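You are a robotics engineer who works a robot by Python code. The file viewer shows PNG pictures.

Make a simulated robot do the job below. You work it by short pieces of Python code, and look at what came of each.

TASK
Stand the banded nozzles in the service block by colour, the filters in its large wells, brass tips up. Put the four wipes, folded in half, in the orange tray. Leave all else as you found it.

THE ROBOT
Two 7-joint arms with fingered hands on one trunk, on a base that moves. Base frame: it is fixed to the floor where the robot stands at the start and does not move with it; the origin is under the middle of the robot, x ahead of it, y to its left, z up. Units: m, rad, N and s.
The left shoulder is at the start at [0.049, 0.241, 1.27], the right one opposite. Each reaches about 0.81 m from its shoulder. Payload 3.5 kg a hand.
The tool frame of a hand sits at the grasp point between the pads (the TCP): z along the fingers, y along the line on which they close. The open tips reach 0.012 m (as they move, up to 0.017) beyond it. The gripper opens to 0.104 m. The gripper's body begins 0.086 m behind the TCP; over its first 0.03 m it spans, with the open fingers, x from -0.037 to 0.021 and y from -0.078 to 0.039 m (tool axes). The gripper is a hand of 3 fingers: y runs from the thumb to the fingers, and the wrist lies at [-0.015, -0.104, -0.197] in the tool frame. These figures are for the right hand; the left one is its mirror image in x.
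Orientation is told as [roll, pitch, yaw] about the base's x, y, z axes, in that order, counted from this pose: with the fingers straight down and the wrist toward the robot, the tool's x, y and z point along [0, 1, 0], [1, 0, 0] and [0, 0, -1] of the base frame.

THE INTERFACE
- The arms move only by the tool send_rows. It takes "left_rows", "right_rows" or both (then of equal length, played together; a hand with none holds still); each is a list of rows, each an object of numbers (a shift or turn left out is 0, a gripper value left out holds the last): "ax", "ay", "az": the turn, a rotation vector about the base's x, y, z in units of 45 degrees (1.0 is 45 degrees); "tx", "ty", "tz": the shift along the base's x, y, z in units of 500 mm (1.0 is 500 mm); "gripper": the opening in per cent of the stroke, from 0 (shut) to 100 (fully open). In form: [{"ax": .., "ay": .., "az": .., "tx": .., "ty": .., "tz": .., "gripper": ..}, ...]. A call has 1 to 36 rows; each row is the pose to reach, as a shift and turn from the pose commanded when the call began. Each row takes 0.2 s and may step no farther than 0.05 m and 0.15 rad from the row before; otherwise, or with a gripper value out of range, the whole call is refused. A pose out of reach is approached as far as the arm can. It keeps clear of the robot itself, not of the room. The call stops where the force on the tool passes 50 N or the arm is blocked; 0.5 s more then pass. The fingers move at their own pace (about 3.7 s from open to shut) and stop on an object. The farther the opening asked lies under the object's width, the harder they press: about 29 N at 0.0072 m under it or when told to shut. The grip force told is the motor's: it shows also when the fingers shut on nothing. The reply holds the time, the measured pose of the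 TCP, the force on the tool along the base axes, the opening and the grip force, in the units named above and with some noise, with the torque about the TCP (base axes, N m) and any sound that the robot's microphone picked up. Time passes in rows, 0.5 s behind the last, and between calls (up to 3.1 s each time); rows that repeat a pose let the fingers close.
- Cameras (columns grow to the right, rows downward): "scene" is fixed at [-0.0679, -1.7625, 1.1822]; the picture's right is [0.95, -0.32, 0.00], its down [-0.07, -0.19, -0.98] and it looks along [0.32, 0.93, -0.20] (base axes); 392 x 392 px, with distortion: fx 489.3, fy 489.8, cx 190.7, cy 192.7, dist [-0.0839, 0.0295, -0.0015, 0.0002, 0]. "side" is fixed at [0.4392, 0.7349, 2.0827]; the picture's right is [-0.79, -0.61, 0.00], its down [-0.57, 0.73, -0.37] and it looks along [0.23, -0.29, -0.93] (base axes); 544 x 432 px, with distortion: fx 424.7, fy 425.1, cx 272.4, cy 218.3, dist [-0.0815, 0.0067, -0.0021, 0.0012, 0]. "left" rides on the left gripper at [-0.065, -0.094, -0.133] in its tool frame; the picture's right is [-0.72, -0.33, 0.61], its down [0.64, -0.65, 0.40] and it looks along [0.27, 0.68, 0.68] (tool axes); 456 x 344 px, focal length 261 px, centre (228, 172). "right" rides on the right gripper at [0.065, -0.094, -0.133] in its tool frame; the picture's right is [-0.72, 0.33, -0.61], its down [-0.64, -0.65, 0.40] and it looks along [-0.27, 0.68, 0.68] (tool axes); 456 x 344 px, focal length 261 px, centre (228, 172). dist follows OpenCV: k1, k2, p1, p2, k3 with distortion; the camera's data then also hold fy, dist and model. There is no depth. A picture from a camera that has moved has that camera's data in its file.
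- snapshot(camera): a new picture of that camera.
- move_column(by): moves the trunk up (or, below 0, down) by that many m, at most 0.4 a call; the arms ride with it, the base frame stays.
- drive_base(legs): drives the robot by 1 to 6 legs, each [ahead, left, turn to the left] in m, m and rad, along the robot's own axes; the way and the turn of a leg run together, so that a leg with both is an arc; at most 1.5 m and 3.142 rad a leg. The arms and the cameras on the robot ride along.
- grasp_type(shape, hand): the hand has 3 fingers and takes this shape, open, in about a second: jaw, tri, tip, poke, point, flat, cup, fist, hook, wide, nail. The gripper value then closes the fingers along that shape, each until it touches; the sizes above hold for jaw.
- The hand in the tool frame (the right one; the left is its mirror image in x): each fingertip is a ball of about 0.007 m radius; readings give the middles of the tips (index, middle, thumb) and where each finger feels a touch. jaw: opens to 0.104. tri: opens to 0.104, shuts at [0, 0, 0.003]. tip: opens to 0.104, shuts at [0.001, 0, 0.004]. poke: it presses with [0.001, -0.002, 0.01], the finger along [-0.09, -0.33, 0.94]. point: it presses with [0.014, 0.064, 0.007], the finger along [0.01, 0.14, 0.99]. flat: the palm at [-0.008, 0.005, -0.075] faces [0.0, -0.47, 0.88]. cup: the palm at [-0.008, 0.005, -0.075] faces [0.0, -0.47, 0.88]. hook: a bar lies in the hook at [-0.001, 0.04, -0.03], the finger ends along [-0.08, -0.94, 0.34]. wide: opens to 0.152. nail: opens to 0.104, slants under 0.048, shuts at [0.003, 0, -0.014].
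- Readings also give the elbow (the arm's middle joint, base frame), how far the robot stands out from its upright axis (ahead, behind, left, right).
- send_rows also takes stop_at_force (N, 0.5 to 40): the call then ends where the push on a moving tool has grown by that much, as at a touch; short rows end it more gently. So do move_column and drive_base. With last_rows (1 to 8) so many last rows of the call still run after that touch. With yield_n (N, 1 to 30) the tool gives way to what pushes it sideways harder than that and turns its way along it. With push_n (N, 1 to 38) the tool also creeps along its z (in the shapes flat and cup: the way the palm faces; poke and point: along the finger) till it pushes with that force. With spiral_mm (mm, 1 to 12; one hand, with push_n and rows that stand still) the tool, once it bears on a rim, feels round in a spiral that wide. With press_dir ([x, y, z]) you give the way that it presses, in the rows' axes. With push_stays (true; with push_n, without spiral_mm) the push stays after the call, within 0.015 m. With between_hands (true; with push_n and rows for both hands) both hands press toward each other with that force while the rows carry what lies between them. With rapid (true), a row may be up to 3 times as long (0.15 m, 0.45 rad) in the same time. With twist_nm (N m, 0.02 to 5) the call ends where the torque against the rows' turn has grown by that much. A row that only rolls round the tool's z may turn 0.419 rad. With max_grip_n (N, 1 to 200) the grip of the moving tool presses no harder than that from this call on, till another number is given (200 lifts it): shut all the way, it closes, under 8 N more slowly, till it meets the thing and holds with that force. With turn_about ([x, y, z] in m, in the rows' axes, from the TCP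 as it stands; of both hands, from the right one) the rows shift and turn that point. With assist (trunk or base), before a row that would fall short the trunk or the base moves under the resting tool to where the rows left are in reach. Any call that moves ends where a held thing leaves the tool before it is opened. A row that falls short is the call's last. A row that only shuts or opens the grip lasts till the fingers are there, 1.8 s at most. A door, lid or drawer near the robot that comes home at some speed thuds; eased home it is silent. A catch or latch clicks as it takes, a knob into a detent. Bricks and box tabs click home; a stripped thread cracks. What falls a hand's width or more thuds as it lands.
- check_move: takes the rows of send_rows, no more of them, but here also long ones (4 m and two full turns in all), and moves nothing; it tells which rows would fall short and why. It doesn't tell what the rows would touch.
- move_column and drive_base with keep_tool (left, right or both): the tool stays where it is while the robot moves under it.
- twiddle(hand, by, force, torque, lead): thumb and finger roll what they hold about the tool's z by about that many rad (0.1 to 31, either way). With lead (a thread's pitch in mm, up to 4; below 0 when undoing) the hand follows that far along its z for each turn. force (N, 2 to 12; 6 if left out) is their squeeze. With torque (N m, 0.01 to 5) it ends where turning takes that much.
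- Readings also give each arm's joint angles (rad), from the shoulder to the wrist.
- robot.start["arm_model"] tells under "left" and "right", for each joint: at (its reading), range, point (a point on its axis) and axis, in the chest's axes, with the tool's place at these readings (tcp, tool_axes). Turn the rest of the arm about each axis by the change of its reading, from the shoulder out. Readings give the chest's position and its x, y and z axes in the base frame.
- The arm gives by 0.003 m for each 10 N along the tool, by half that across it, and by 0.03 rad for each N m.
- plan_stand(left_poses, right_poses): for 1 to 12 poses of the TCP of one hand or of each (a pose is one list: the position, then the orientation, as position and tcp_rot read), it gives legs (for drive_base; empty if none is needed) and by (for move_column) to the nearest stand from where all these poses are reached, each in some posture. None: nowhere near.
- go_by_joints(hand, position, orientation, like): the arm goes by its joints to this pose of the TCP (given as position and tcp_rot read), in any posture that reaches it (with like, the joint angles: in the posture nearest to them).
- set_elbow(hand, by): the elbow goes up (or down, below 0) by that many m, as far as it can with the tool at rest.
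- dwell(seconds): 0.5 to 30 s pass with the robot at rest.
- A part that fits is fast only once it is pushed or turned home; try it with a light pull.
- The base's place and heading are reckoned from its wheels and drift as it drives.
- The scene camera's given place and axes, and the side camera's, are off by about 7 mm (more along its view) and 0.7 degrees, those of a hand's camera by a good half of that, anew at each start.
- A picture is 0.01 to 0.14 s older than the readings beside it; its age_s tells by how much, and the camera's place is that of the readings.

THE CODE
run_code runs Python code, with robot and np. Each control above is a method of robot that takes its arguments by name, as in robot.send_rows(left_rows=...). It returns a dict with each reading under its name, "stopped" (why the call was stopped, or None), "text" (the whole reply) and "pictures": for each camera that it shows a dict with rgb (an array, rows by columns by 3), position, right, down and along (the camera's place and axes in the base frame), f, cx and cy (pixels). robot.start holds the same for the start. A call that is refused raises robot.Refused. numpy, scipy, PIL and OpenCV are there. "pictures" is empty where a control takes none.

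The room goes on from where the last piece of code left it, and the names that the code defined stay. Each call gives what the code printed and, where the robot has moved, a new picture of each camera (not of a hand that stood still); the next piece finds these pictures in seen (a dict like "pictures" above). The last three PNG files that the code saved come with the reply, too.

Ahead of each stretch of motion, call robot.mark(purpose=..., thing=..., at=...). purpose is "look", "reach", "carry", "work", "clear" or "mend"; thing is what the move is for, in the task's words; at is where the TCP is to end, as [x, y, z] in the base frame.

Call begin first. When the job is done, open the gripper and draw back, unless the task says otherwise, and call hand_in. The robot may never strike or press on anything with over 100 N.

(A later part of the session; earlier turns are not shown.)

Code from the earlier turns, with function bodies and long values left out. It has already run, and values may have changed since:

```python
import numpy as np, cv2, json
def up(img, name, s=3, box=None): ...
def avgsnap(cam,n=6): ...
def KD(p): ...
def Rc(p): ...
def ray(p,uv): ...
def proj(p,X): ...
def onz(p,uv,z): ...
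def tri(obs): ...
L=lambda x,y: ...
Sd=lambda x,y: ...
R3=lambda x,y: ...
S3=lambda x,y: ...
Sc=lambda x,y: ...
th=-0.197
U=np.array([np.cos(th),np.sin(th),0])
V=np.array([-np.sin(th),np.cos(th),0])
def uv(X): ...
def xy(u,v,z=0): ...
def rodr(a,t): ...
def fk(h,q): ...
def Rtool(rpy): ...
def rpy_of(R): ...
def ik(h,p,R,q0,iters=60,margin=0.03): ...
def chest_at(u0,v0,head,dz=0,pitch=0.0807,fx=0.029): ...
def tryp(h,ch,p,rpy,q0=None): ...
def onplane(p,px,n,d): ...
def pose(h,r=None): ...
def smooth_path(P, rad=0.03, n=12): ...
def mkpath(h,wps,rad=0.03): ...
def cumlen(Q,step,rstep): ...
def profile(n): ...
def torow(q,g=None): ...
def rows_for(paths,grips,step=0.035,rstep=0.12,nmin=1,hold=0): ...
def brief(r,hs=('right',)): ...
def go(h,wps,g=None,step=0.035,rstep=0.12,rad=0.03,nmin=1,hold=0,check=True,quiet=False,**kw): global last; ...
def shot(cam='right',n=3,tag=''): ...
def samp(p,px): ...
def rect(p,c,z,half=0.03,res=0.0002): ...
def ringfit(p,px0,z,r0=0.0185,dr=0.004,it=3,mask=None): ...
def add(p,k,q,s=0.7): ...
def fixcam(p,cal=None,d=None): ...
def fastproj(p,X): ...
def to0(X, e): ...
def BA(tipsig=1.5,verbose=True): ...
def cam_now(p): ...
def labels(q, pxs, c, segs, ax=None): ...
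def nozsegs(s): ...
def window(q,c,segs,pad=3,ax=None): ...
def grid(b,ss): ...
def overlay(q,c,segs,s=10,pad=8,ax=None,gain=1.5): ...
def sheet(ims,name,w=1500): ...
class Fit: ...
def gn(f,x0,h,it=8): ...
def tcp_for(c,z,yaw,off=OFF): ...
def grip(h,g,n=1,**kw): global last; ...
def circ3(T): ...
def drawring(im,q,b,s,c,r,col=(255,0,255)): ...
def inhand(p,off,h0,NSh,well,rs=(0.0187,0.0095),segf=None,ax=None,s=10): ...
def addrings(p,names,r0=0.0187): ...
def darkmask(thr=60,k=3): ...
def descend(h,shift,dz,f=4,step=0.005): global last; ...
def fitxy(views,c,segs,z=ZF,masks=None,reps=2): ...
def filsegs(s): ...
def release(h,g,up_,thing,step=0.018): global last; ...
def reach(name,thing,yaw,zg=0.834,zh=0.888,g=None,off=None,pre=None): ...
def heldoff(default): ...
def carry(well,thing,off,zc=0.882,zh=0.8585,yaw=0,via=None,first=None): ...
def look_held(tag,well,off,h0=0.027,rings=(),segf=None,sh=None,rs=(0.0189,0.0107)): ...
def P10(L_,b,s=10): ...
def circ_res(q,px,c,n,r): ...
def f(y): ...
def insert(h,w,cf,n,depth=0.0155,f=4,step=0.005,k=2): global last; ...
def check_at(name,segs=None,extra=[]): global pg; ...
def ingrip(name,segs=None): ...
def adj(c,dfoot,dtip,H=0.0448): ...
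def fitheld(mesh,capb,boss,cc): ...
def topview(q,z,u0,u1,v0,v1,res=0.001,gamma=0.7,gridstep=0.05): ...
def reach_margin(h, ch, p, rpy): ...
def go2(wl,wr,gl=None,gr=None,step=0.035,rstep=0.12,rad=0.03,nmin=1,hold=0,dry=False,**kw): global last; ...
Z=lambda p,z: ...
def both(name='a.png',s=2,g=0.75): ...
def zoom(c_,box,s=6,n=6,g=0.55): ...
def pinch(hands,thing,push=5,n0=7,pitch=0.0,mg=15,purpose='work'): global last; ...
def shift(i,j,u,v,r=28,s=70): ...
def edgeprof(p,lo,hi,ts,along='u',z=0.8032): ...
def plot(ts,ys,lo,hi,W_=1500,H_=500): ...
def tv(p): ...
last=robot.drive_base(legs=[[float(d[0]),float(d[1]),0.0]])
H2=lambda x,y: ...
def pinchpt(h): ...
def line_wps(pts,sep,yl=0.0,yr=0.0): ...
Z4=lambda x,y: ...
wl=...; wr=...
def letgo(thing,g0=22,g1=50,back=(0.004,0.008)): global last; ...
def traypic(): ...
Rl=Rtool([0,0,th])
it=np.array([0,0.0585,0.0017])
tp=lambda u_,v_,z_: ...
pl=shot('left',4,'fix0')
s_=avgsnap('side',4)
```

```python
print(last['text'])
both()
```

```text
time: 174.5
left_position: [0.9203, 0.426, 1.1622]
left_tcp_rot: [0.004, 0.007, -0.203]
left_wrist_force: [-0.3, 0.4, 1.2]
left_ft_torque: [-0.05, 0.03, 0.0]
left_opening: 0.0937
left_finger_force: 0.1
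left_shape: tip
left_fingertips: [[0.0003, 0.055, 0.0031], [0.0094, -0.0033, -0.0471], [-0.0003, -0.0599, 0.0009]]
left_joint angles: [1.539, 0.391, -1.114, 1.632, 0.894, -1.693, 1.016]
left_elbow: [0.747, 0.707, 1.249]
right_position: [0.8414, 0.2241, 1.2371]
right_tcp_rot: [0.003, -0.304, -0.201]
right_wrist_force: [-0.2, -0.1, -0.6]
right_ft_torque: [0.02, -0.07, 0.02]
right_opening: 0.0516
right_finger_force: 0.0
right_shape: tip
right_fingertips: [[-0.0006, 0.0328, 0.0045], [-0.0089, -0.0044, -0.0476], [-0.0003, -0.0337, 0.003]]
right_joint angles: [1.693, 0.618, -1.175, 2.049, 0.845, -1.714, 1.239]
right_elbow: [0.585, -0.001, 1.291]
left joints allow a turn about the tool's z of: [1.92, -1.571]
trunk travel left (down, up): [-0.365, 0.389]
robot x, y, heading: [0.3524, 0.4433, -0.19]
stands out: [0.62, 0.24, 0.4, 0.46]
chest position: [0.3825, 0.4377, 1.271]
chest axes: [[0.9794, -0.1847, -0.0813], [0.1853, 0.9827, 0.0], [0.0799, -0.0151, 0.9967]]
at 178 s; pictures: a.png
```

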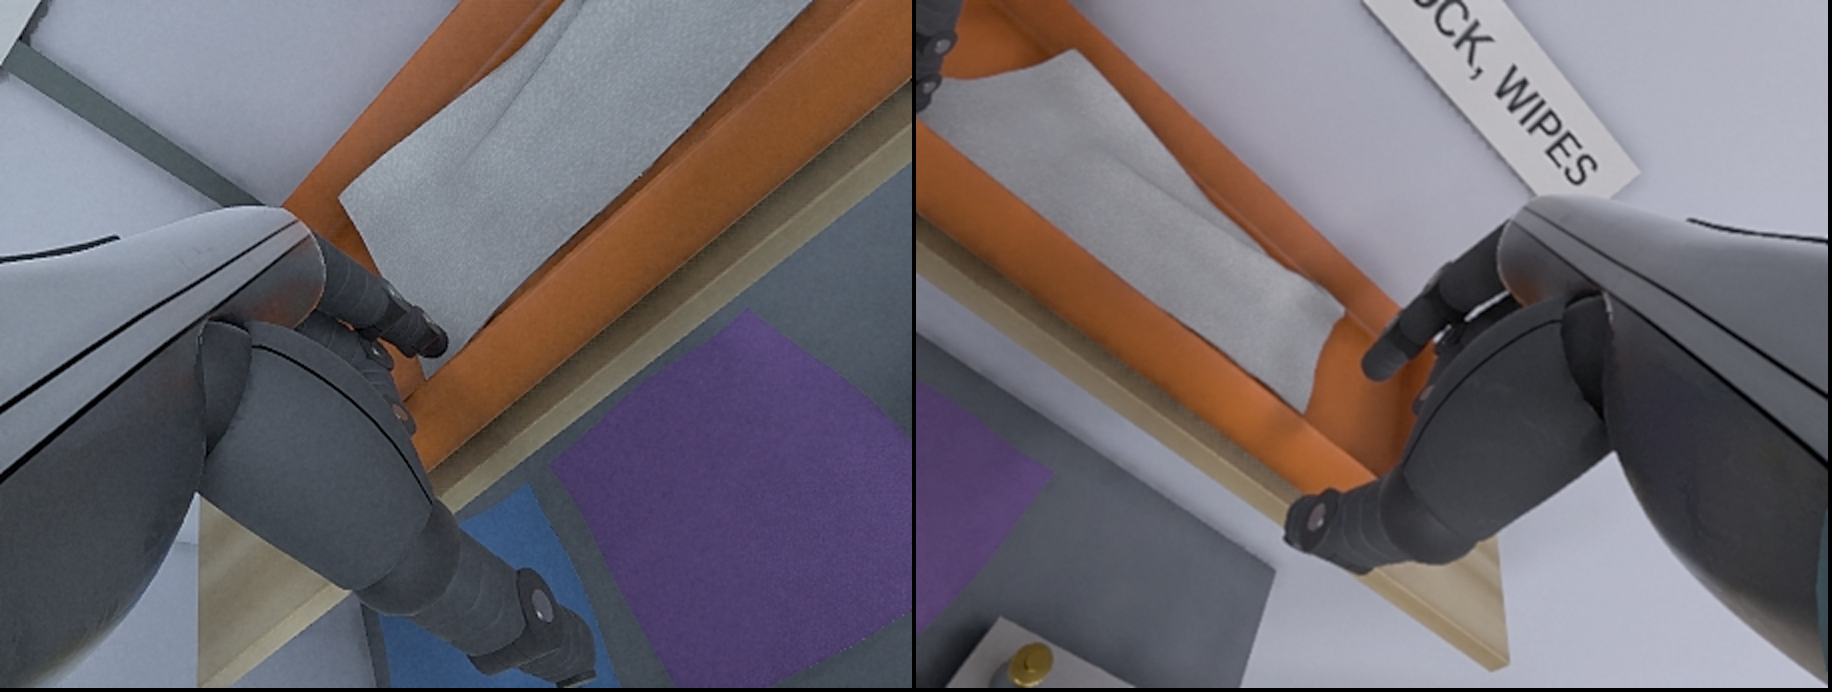

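```python
p,R_=pose('left')[:2] if isinstance(pose('left'),tuple) else (None,None)
print(pose('left'))
robot.mark(purpose='mend',thing='white wipe',at=[float(x) for x in xy(0.855,0.598,1.155)])
rows=[]
for i in range(4): rows.append({'tx':0.0})
for i in range(1,10):
    d=np.array([U[0],U[1],0])*0.004*i
    rows.append({'tx':float(d[0]/0.5),'ty':float(d[1]/0.5)})
last=robot.send_rows(left_rows=rows,push_n=3)
print(last['text'])
print(uv(np.array(last['left_position'])))
both()
```

```text
(array([0.9203, 0.426 , 1.1622]), array([[ 0.2016,  0.9794, -0.006 ],
       [ 0.9795, -0.2016,  0.0053],
       [ 0.004 , -0.007 , -1.    ]]))
time: 180.9
left_position: [0.956, 0.419, 1.1546]
left_tcp_rot: [0.003, 0.005, -0.202]
left_wrist_force: [-1.2, 0.4, 1.2]
left_ft_torque: [-0.06, -0.08, 0.0]
left_opening: 0.0974
left_finger_force: 0.0
left_shape: tip
left_fingertips: [[-0.0006, 0.0591, 0.0015], [0.0094, -0.0033, -0.0471], [0.0003, -0.0583, 0.0008]]
left_joint angles: [1.543, 0.339, -1.122, 1.452, 0.864, -1.602, 0.923]
left_elbow: [0.748, 0.69, 1.25]
right_position: [0.8412, 0.2241, 1.2372]
right_tcp_rot: [0.002, -0.304, -0.201]
right_wrist_force: [-0.2, 0.3, -0.4]
right_ft_torque: [-0.02, -0.06, -0.03]
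right_opening: 0.0516
right_finger_force: 0.1
right_shape: tip
right_fingertips: [[-0.0006, 0.0328, 0.0045], [-0.0089, -0.0044, -0.0476], [-0.0003, -0.0337, 0.003]]
right_joint angles: [1.693, 0.616, -1.175, 2.049, 0.845, -1.714, 1.239]
right_elbow: [0.585, -0.001, 1.291]
left joints allow a turn about the tool's z of: [1.571, -1.396]
trunk travel left (down, up): [-0.365, 0.389]
robot x, y, heading: [0.3524, 0.4433, -0.19]
stands out: [0.66, 0.24, 0.39, 0.46]
chest position: [0.3822, 0.4377, 1.271]
chest axes: [[0.9794, -0.1847, -0.081], [0.1853, 0.9827, 0.0], [0.0796, -0.015, 0.9967]]
[0.8555 0.598  1.1546]
at 181 s; pictures: scene, left, side, a.png
```

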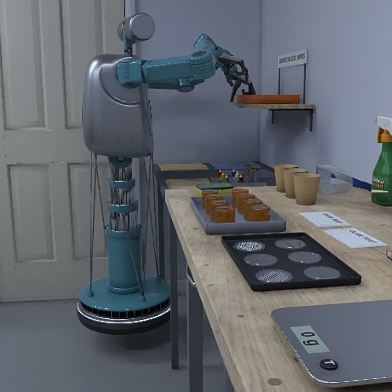

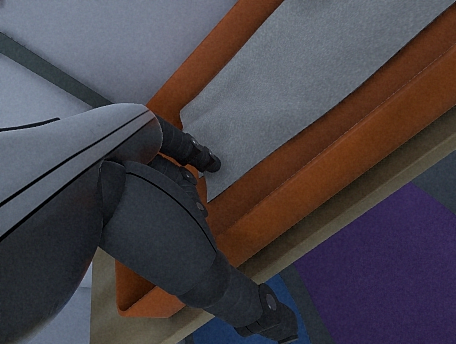

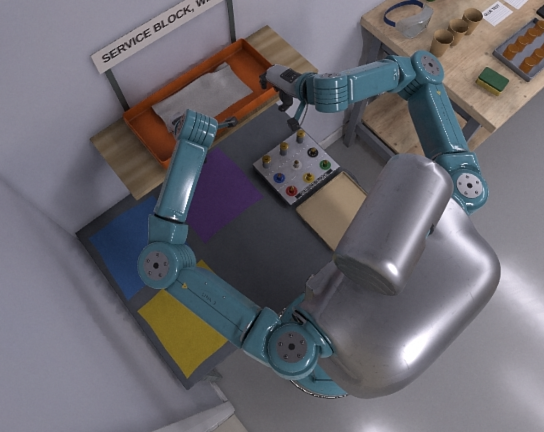

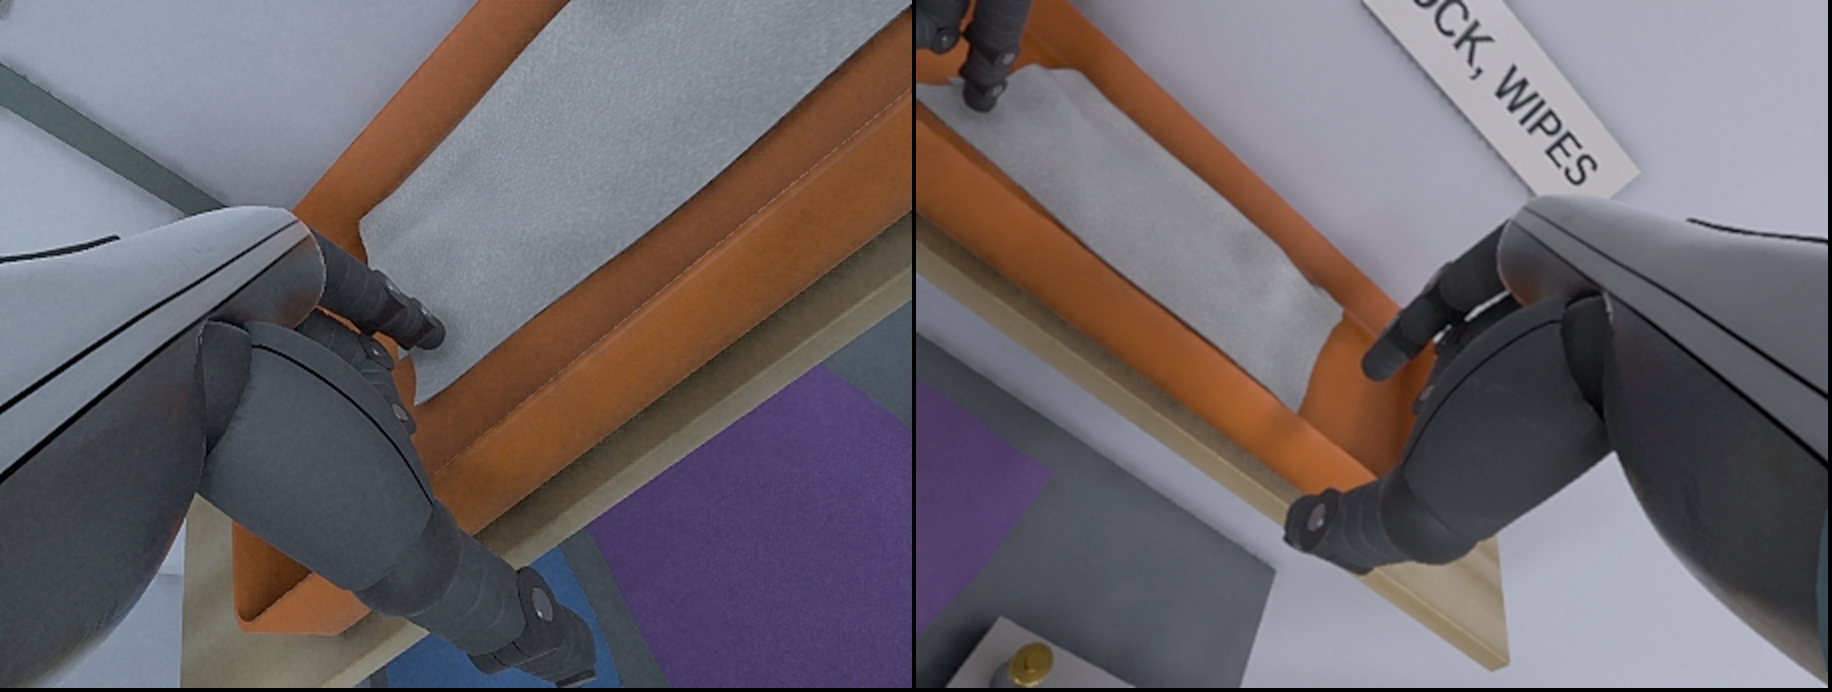

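```python
ims=[]
for h in ['left','right']:
    p=shot(h,5); p['ep']=1; p['cam']=h
    q=cam_now(p)
    globals()['q_'+h]=q
    im=topview(q,1.147,0.82,1.05,0.28,0.70,res=0.0005,gamma=0.7,gridstep=0.05)
    ims.append(im)
print(type(ims[0]))
sheet(ims,'b.png',1500)
zoom('left',(150,80,260,230),s=7,n=6,g=0.6)
```

```text
<class 'numpy.ndarray'>
at 184 s; pictures: b.png
```

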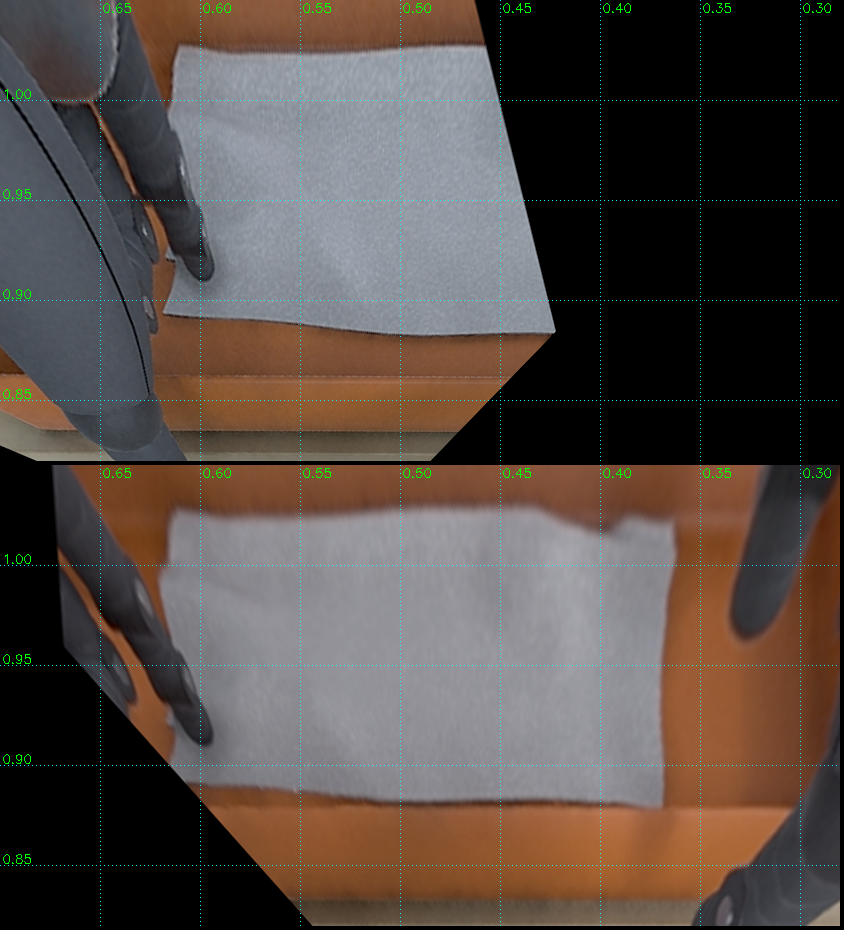

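```python
o0=[0,0,th]
wl=[(xy(0.848,0.598,1.212),o0),(xy(0.745,0.63,1.218),o0),(xy(0.745,0.675,0.97),o0),(xy(0.867,0.676,0.845),o0)]
wr=[(xy(0.775,0.39,1.24),[0,-0.25,th]),(xy(0.745,0.42,1.2),[0,-0.1,th]),(xy(0.745,0.467,0.97),o0),(xy(0.869,0.467,0.845),o0)]
r=go2(wl,wr,gl=70,gr=70,step=0.04,rad=0.03,dry=True)
print(r if not isinstance(r,dict) else r.get('text'))
```

```text
16 every row is in reach
left fingertips at the last pose, as now bent (base frame): [[1.028, 0.483, 0.839], [0.981, 0.503, 0.891], [0.923, 0.505, 0.843]]
right fingertips at the last pose, as now bent (base frame): [[0.976, 0.281, 0.841], [0.938, 0.279, 0.892], [0.91, 0.294, 0.842]]
None
at 186 s; pictures: scene, left, side
```

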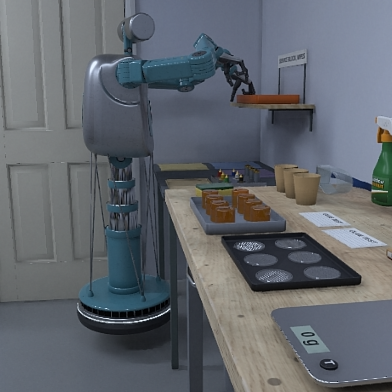

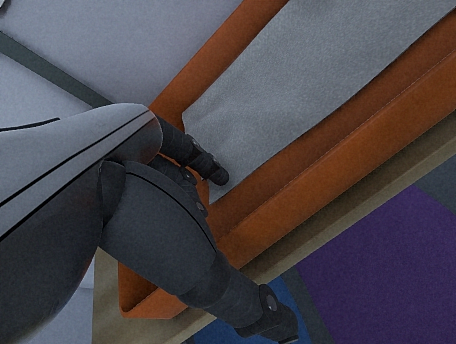

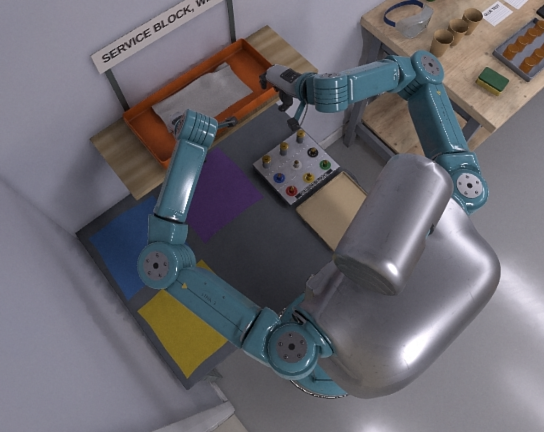

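```python
rows=rows_for({'left':mkpath('left',wl,0.03),'right':mkpath('right',wr,0.03)},{'left':70,'right':70},0.036,0.12,1,0)
n=len(rows['left_rows']);print(n)
for i,r_ in enumerate(rows['left_rows']):
    r_['gripper']=100.0 if i<3 else 70.0
p0=pose('left')[0]
for r_ in rows['left_rows'][:7]:
    print(uv(p0+0.5*np.array([r_.get('tx',0),r_.get('ty',0),r_.get('tz',0)])),r_['gripper'])
c=robot.check_move(**rows); assert 'fall short' not in c['text']
robot.mark(purpose='reach',thing='purple wipe',at=[float(x) for x in xy(0.869,0.467,0.845)])
last=robot.send_rows(**rows); brief(last,('left','right'))
ims=[]
for h in ['left','right']:
    p=shot(h,5); p['ep']=1; p['cam']=h
    q=cam_now(p)
    ims.append(topview(q,0.803,0.72,1.03,0.40,0.78,res=0.0005,gamma=0.7,gridstep=0.05))
    print(last[h+'_fingertips'])
sheet(ims,'b.png',1600)
```

```text
18
[0.8533 0.598  1.1718] 100.0
[0.8459 0.5992 1.2   ] 100.0
[0.8168 0.6077 1.2138] 100.0
[0.7837 0.618  1.2157] 70.0
[0.7523 0.629  1.2103] 70.0
[0.745  0.6372 1.1784] 70.0
[0.745  0.6434 1.1443] 70.0
t 192.4 stopped: None
left uvz [0.8663 0.6766 0.8444] rot [0.002, 0.002, -0.195] F [0.1, 0.2, 0.4] open 0.0734 grip 0.2 elbow [0.5487 0.8529 1.122 ]
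right uvz [0.8688 0.4671 0.8458] rot [0.0, 0.002, -0.197] F [-0.4, 0.0, 0.0] open 0.0728 grip 0.1 elbow [0.5814 0.2598 1.132 ]
  > left joints allow a turn about the tool's z of: [0.524, -1.222]
  > right joints allow a turn about the tool's z of: [0.698, -0.524]
[[-0.0001, 0.043, 0.0042], [0.0088, -0.0041, -0.0474], [-0.0002, -0.044, 0.0032]]
[[-0.0003, 0.0426, 0.0031], [-0.0089, -0.0044, -0.0476], [0.0004, -0.0437, 0.0034]]
at 192 s; pictures: scene, right, left, side, b.png
```

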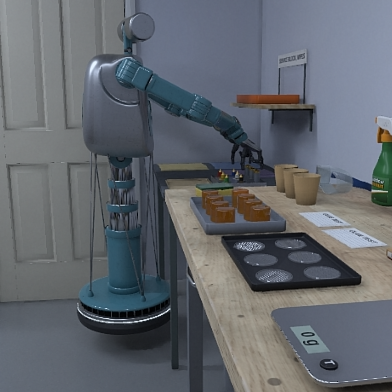

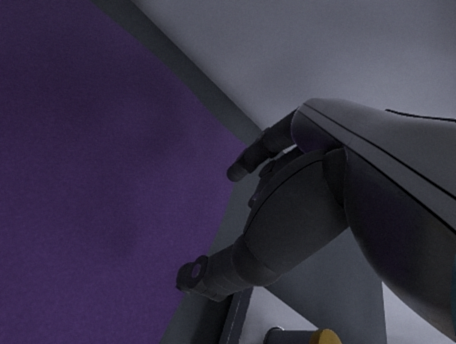

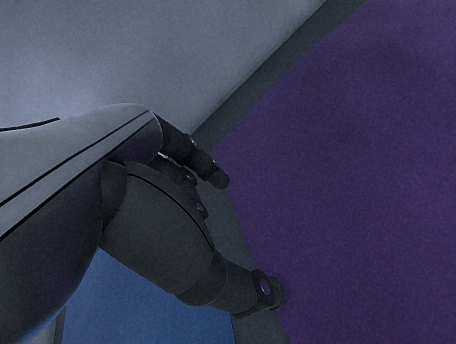

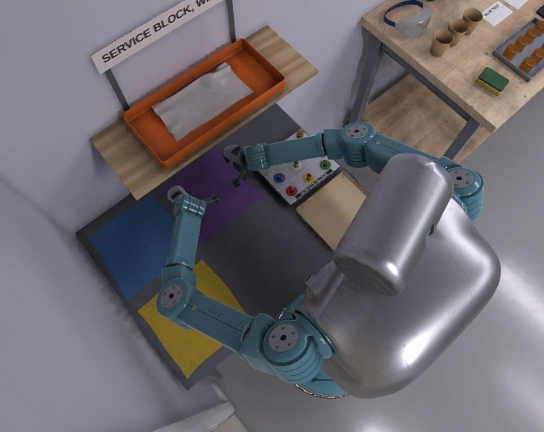

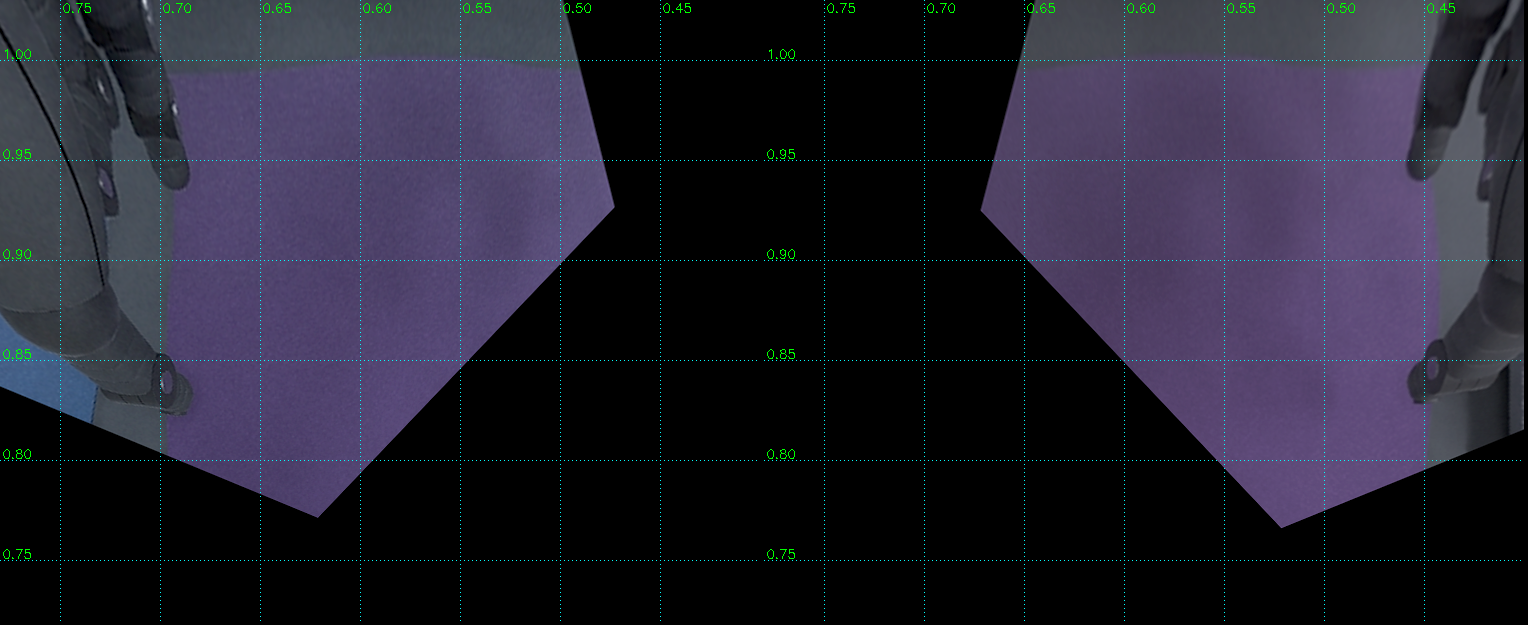

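```python
robot.mark(purpose='reach',thing='purple wipe',at=[float(x) for x in xy(0.870,0.465,0.812)])
go2([(xy(0.869,0.673,0.816),[0,0.008,th])],[(xy(0.870,0.465,0.816),[0,0.0,th])],step=0.012)
T0={h:np.array(last[h+'_ft_torque']) for h in('left','right')};F0={h:np.array(last[h+'_wrist_force']) for h in('left','right')}
rows=[torow(np.zeros(6))]*7
last=robot.send_rows(left_rows=rows,right_rows=rows,push_n=10)
brief(last,('left','right'))
for h in('left','right'):
    print(h,last[h+'_fingertips'],'dF',np.array(last[h+'_wrist_force'])-F0[h],'tqV',(np.array(last[h+'_ft_torque'])-T0[h])@V)
print(last['text'])
```

```text
t 193.8 stopped: None
left uvz [0.8693 0.6726 0.8164] rot [-0.005, 0.003, -0.195] F [0.0, 0.2, 0.5] open 0.0734 grip 0.0 elbow [0.5481 0.8354 1.111 ]
right uvz [0.8706 0.4652 0.8152] rot [0.0, 0.002, -0.197] F [-0.2, 0.3, 0.6] open 0.0728 grip 0.0 elbow [0.5739 0.2767 1.119 ]
  > left joints allow a turn about the tool's z of: [0.349, -1.047]
  > right joints allow a turn about the tool's z of: [0.524, -0.524]
t 195.7 stopped: None
left uvz [0.8708 0.6725 0.812 ] rot [-0.007, -0.007, -0.195] F [-0.1, 0.7, 10.9] open 0.0705 grip 8.9 elbow [0.5479 0.8313 1.108 ]
right uvz [0.8707 0.4644 0.8122] rot [0.0, 0.003, -0.196] F [-1.3, -2.2, 10.3] open 0.0739 grip 0.0 elbow [0.5732 0.2806 1.118 ]
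  > left_mean force: [-0.98, 0.72, 8.18]
  > right_mean force: [-0.83, -1.41, 8.23]
  > right_touch: [[0.0036, 0.0481, 0.0112], -, -]
  > left joints allow a turn about the tool's z of: [0.349, -0.873]
  > right joints allow a turn about the tool's z of: [0.524, -0.524]
left [[-0.0002, 0.0413, 0.0033], [0.0083, -0.0041, -0.049], [-0.0004, -0.042, 0.0026]] dF [-0.1  0.5 10.4] tqV 0.01567842899024874
right [[0.0012, 0.0443, 0.005], [-0.0089, -0.0044, -0.0476], [0.0004, -0.0437, 0.0034]] dF [-1.1 -2.5  9.7] tqV 0.15492785585491906
time: 195.7
left_position: [0.9856, 0.4891, 0.812]
left_tcp_rot: [-0.007, -0.007, -0.195]
left_wrist_force: [-0.1, 0.7, 10.9]
left_mean force: [-0.98, 0.72, 8.18]
left_ft_torque: [0.03, 0.02, 0.05]
left_opening: 0.0705
left_finger_force: 8.9
left_shape: tip
left_fingertips: [[-0.0002, 0.0413, 0.0033], [0.0083, -0.0041, -0.049], [-0.0004, -0.042, 0.0026]]
left_joint angles: [1.042, 0.375, -1.382, 1.038, 0.543, -0.792, 0.983]
left_elbow: [0.7, 0.708, 1.108]
right_position: [0.9448, 0.285, 0.8122]
right_tcp_rot: [0.0, 0.003, -0.196]
right_wrist_force: [-1.3, -2.2, 10.3]
right_mean force: [-0.83, -1.41, 8.23]
right_ft_torque: [0.01, 0.16, -0.01]
right_opening: 0.0739
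right_finger_force: 0.0
right_shape: tip
right_fingertips: [[0.0012, 0.0443, 0.005], [-0.0089, -0.0044, -0.0476], [0.0004, -0.0437, 0.0034]]
right_touch: [[0.0036, 0.0481, 0.0112], -, -]
right_joint angles: [1.122, 0.047, -1.539, 0.787, 0.552, -0.841, 1.152]
right_elbow: [0.617, 0.163, 1.118]
left joints allow a turn about the tool's z of: [0.349, -0.873]
right joints allow a turn about the tool's z of: [0.524, -0.524]
trunk travel left (down, up): [-0.365, 0.389]
robot x, y, heading: [0.3524, 0.4433, -0.19]
stands out: [0.67, 0.24, 0.4, 0.3]
chest position: [0.3805, 0.4377, 1.2716]
chest axes: [[0.9796, -0.1848, -0.0794], [0.1854, 0.9827, 0.0003], [0.0779, -0.015, 0.9968]]
at 196 s; pictures: scene, right, left, side
```

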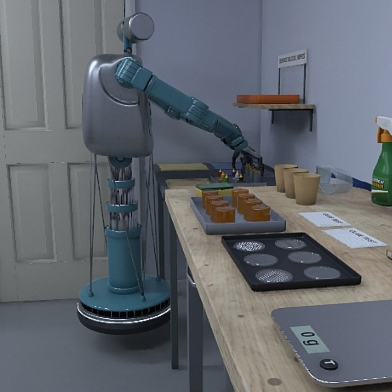

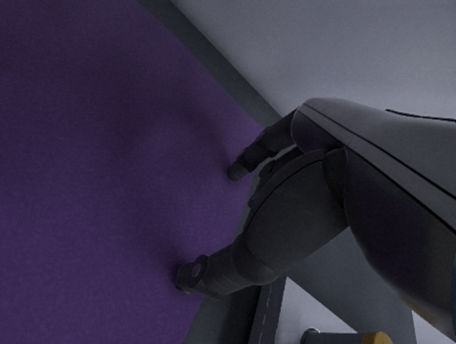

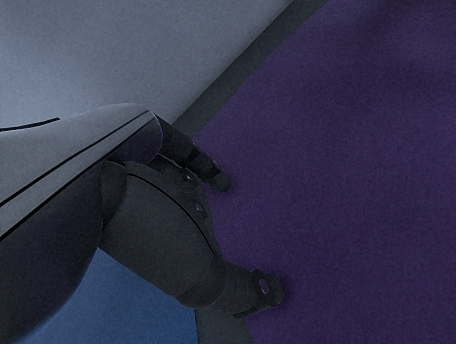

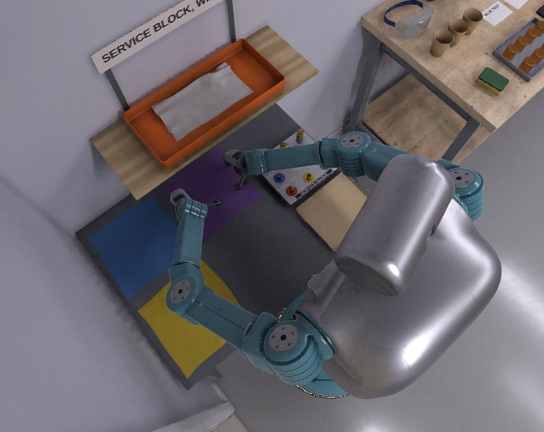

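```python
robot.mark(purpose='work',thing='purple wipe',at=[float(x) for x in pose('right')[0]])
ql=np.zeros(6); qr=np.r_[0,0,0,0.003*V]
last=robot.send_rows(left_rows=[torow(ql,0.0)]*3,right_rows=[torow(qr,0.0)]*3,push_n=10,max_grip_n=20)
brief(last,('left','right'))
for h in('left','right'):
    T=np.array(last[h+'_fingertips']);print(h,T,np.linalg.norm(T[0]-T[2]),'tqV',(np.array(last[h+'_ft_torque'])-T0[h])@V)
sheet([zoom('left',(170,110,330,300)),zoom('right',(130,110,290,300))],'a.png',2000)
```

```text
t 196.8 stopped: None
left uvz [0.87   0.6703 0.8101] rot [-0.01, -0.002, -0.197] F [-1.6, -1.8, 7.8] open 0.0194 grip 19.1 elbow [0.5471 0.8301 1.107 ]
right uvz [0.8716 0.4658 0.8118] rot [0.002, -0.002, -0.194] F [2.0, -0.4, 10.2] open 0.0655 grip 0.0 elbow [0.573  0.2816 1.117 ]
  > left_mean force: [-1.49, -0.8, 6.55]
  > right_mean force: [0.06, -0.85, 9.61]
  > right_touch: [[0.0035, 0.0418, 0.0109], -, -]
  > left joints allow a turn about the tool's z of: [0.349, -0.873]
  > right joints allow a turn about the tool's z of: [0.524, -0.524]
left [[-0.0021  0.0071  0.    ]
 [ 0.0095 -0.0025 -0.0575]
 [-0.0005 -0.0067 -0.0003]] 0.013895682782792648 tqV -0.01959299381945908
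right [[-0.0001  0.038   0.0026]
 [-0.0089 -0.0044 -0.0476]
 [-0.0015 -0.0448  0.0021]] 0.08281334433531833 tqV 0.005871847243815511
at 197 s; pictures: scene, right, left, side, a.png
```

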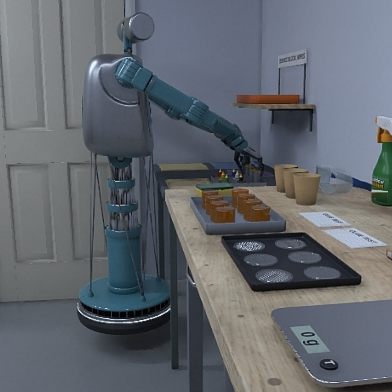

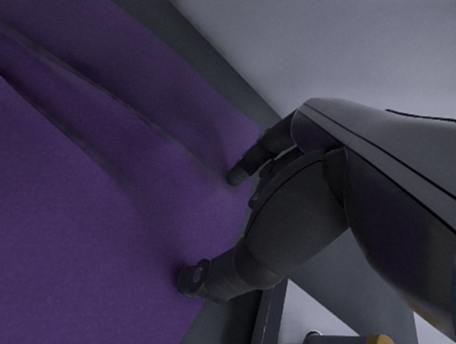

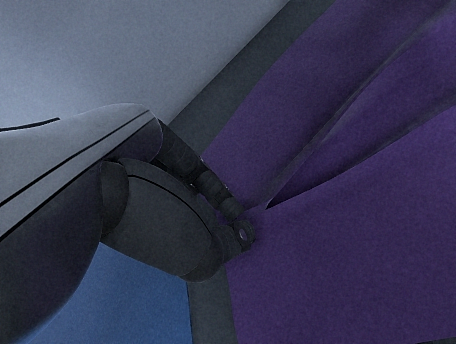

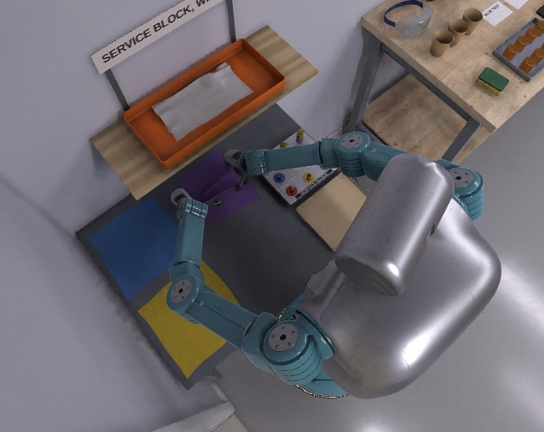

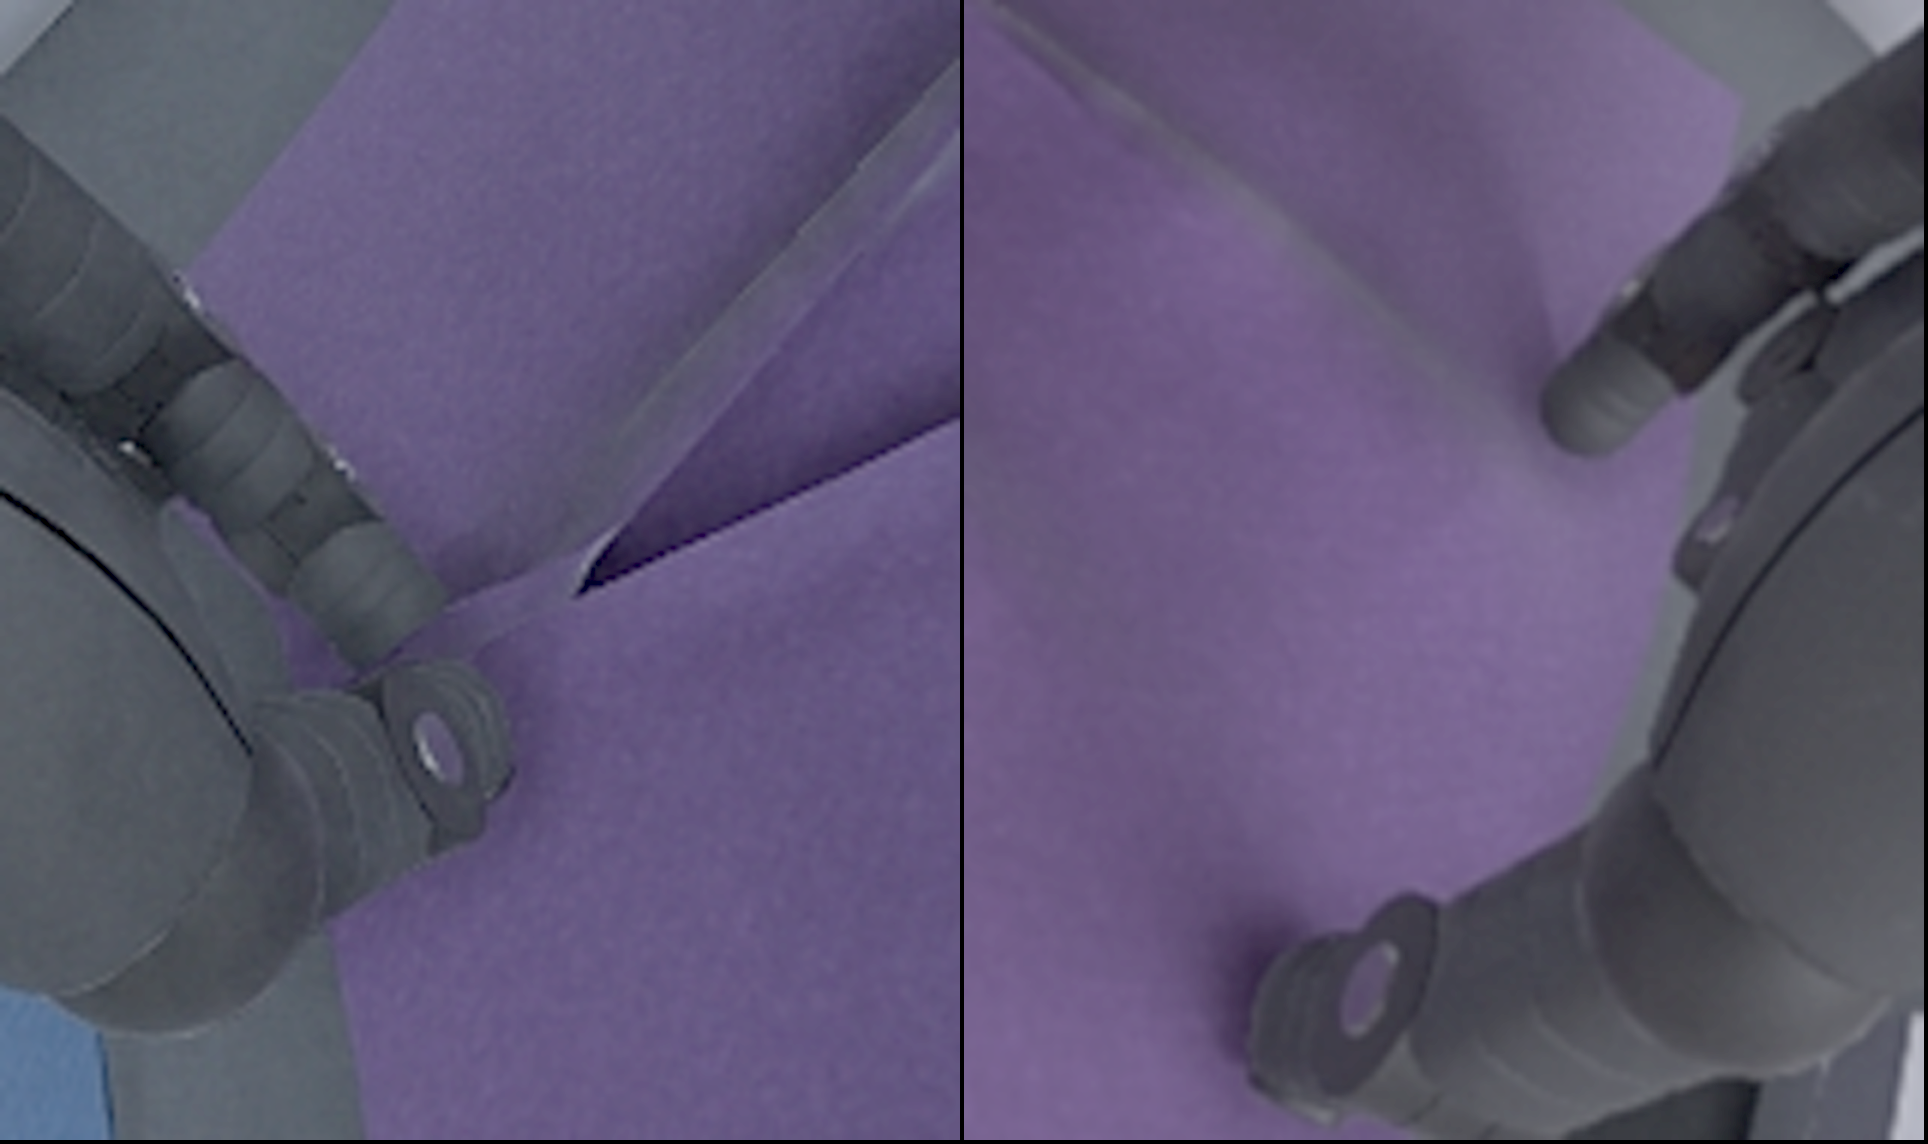

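```python
r=robot.snapshot(camera='right')
print(r['text'])
sheet([zoom('left',(170,110,330,300)),zoom('right',(130,110,290,300))],'a.png',1400)
```

```text
taken
at 197 s; pictures: none, as the robot has not moved
```

```python
last=robot.dwell(seconds=0.5)
brief(last,('left','right'))
for h in('left','right'):
    T=np.array(last[h+'_fingertips']);print(h,T,np.linalg.norm(T[0]-T[2]),'tqV',(np.array(last[h+'_ft_torque'])-T0[h])@V)
both()
```

```text
t 197.4 stopped: None
left uvz [0.8704 0.6701 0.8108] rot [-0.005, -0.002, -0.201] F [-0.1, -3.4, 8.0] open 0.0136 grip 20.0 elbow [0.5483 0.8294 1.108 ]
right uvz [0.8722 0.4657 0.8121] rot [0.002, -0.009, -0.194] F [2.2, -0.1, 10.5] open 0.0664 grip 6.8 elbow [0.5732 0.2806 1.117 ]
  > left_mean force: [-0.18, -1.93, 8.03]
  > right_mean force: [1.61, -0.53, 10.04]
  > right_touch: [[0.0025, 0.0413, 0.0112], -, -]
left [[-0.0033  0.0064  0.0019]
 [ 0.0091 -0.0035 -0.0591]
 [-0.0026 -0.0076 -0.0003]] 0.01418908030846256 tqV -0.023527728322076794
right [[-0.0004  0.0376  0.0046]
 [-0.0089 -0.0044 -0.0476]
 [-0.0027 -0.0458  0.002 ]] 0.083472210944721 tqV -0.04705545664415359
at 197 s; pictures: scene, left, side, a.png
```

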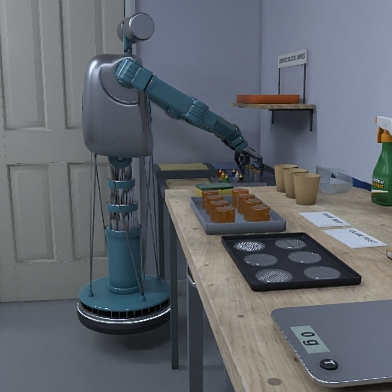

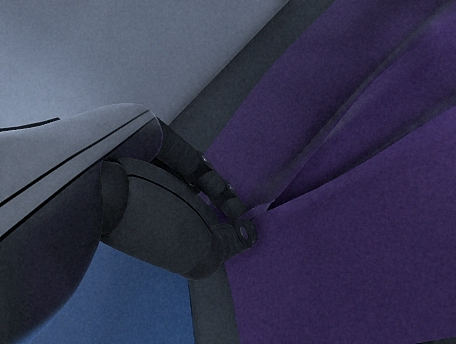

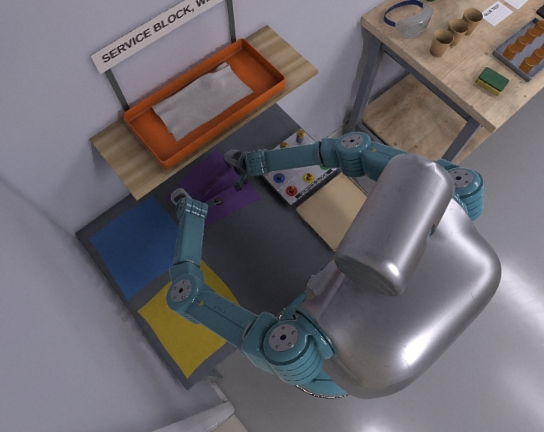

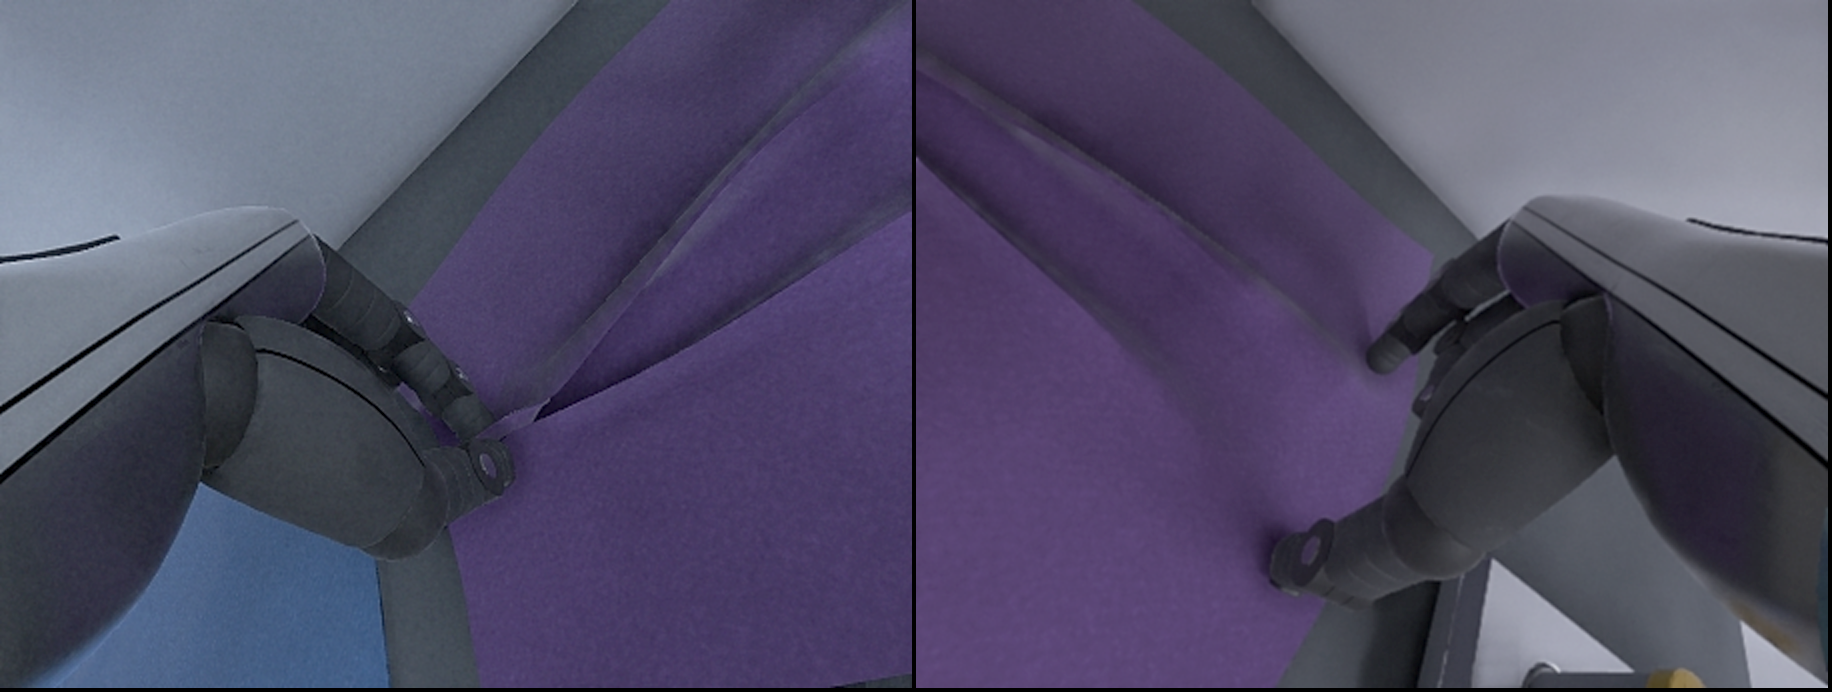

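```python
robot.mark(purpose='work',thing='purple wipe',at=[float(x) for x in pose('right')[0]])
last=robot.send_rows(right_rows=[torow(np.zeros(6),0.0)]*6,push_n=5,max_grip_n=20)
brief(last,('left','right'))
for h in('left','right'):
    T=np.array(last[h+'_fingertips']);print(h,T,np.linalg.norm(T[0]-T[2]),'tqV',(np.array(last[h+'_ft_torque'])-T0[h])@V)
both()
```

```text
t 199.1 stopped: None
left uvz [0.8704 0.6709 0.8112] rot [-0.005, 0.0, -0.199] F [-0.5, -1.0, 9.0] open 0.0096 grip 20.4 elbow [0.5481 0.8303 1.108 ]
right uvz [0.8708 0.4658 0.8119] rot [0.002, -0.002, -0.197] F [0.3, 1.1, 6.6] open 0.0078 grip 20.0 elbow [0.5732 0.2806 1.117 ]
  > left_mean force: [-0.36, -1.54, 8.82]
  > right_mean force: [-1.16, 0.78, 5.47]
  > right joints allow a turn about the tool's z of: [0.524, -0.524]
left [[-0.004   0.0072  0.0025]
 [ 0.0091 -0.0035 -0.0591]
 [-0.0031 -0.0074  0.0003]] 0.014792227688891216 tqV 0.009806581746433226
right [[ 0.0022  0.0017  0.0005]
 [-0.0089 -0.0033 -0.0576]
 [ 0.0002 -0.0069 -0.0003]] 0.0088656641037206 tqV 0.04705545664415359
at 199 s; pictures: scene, right, left, side, a.png
```

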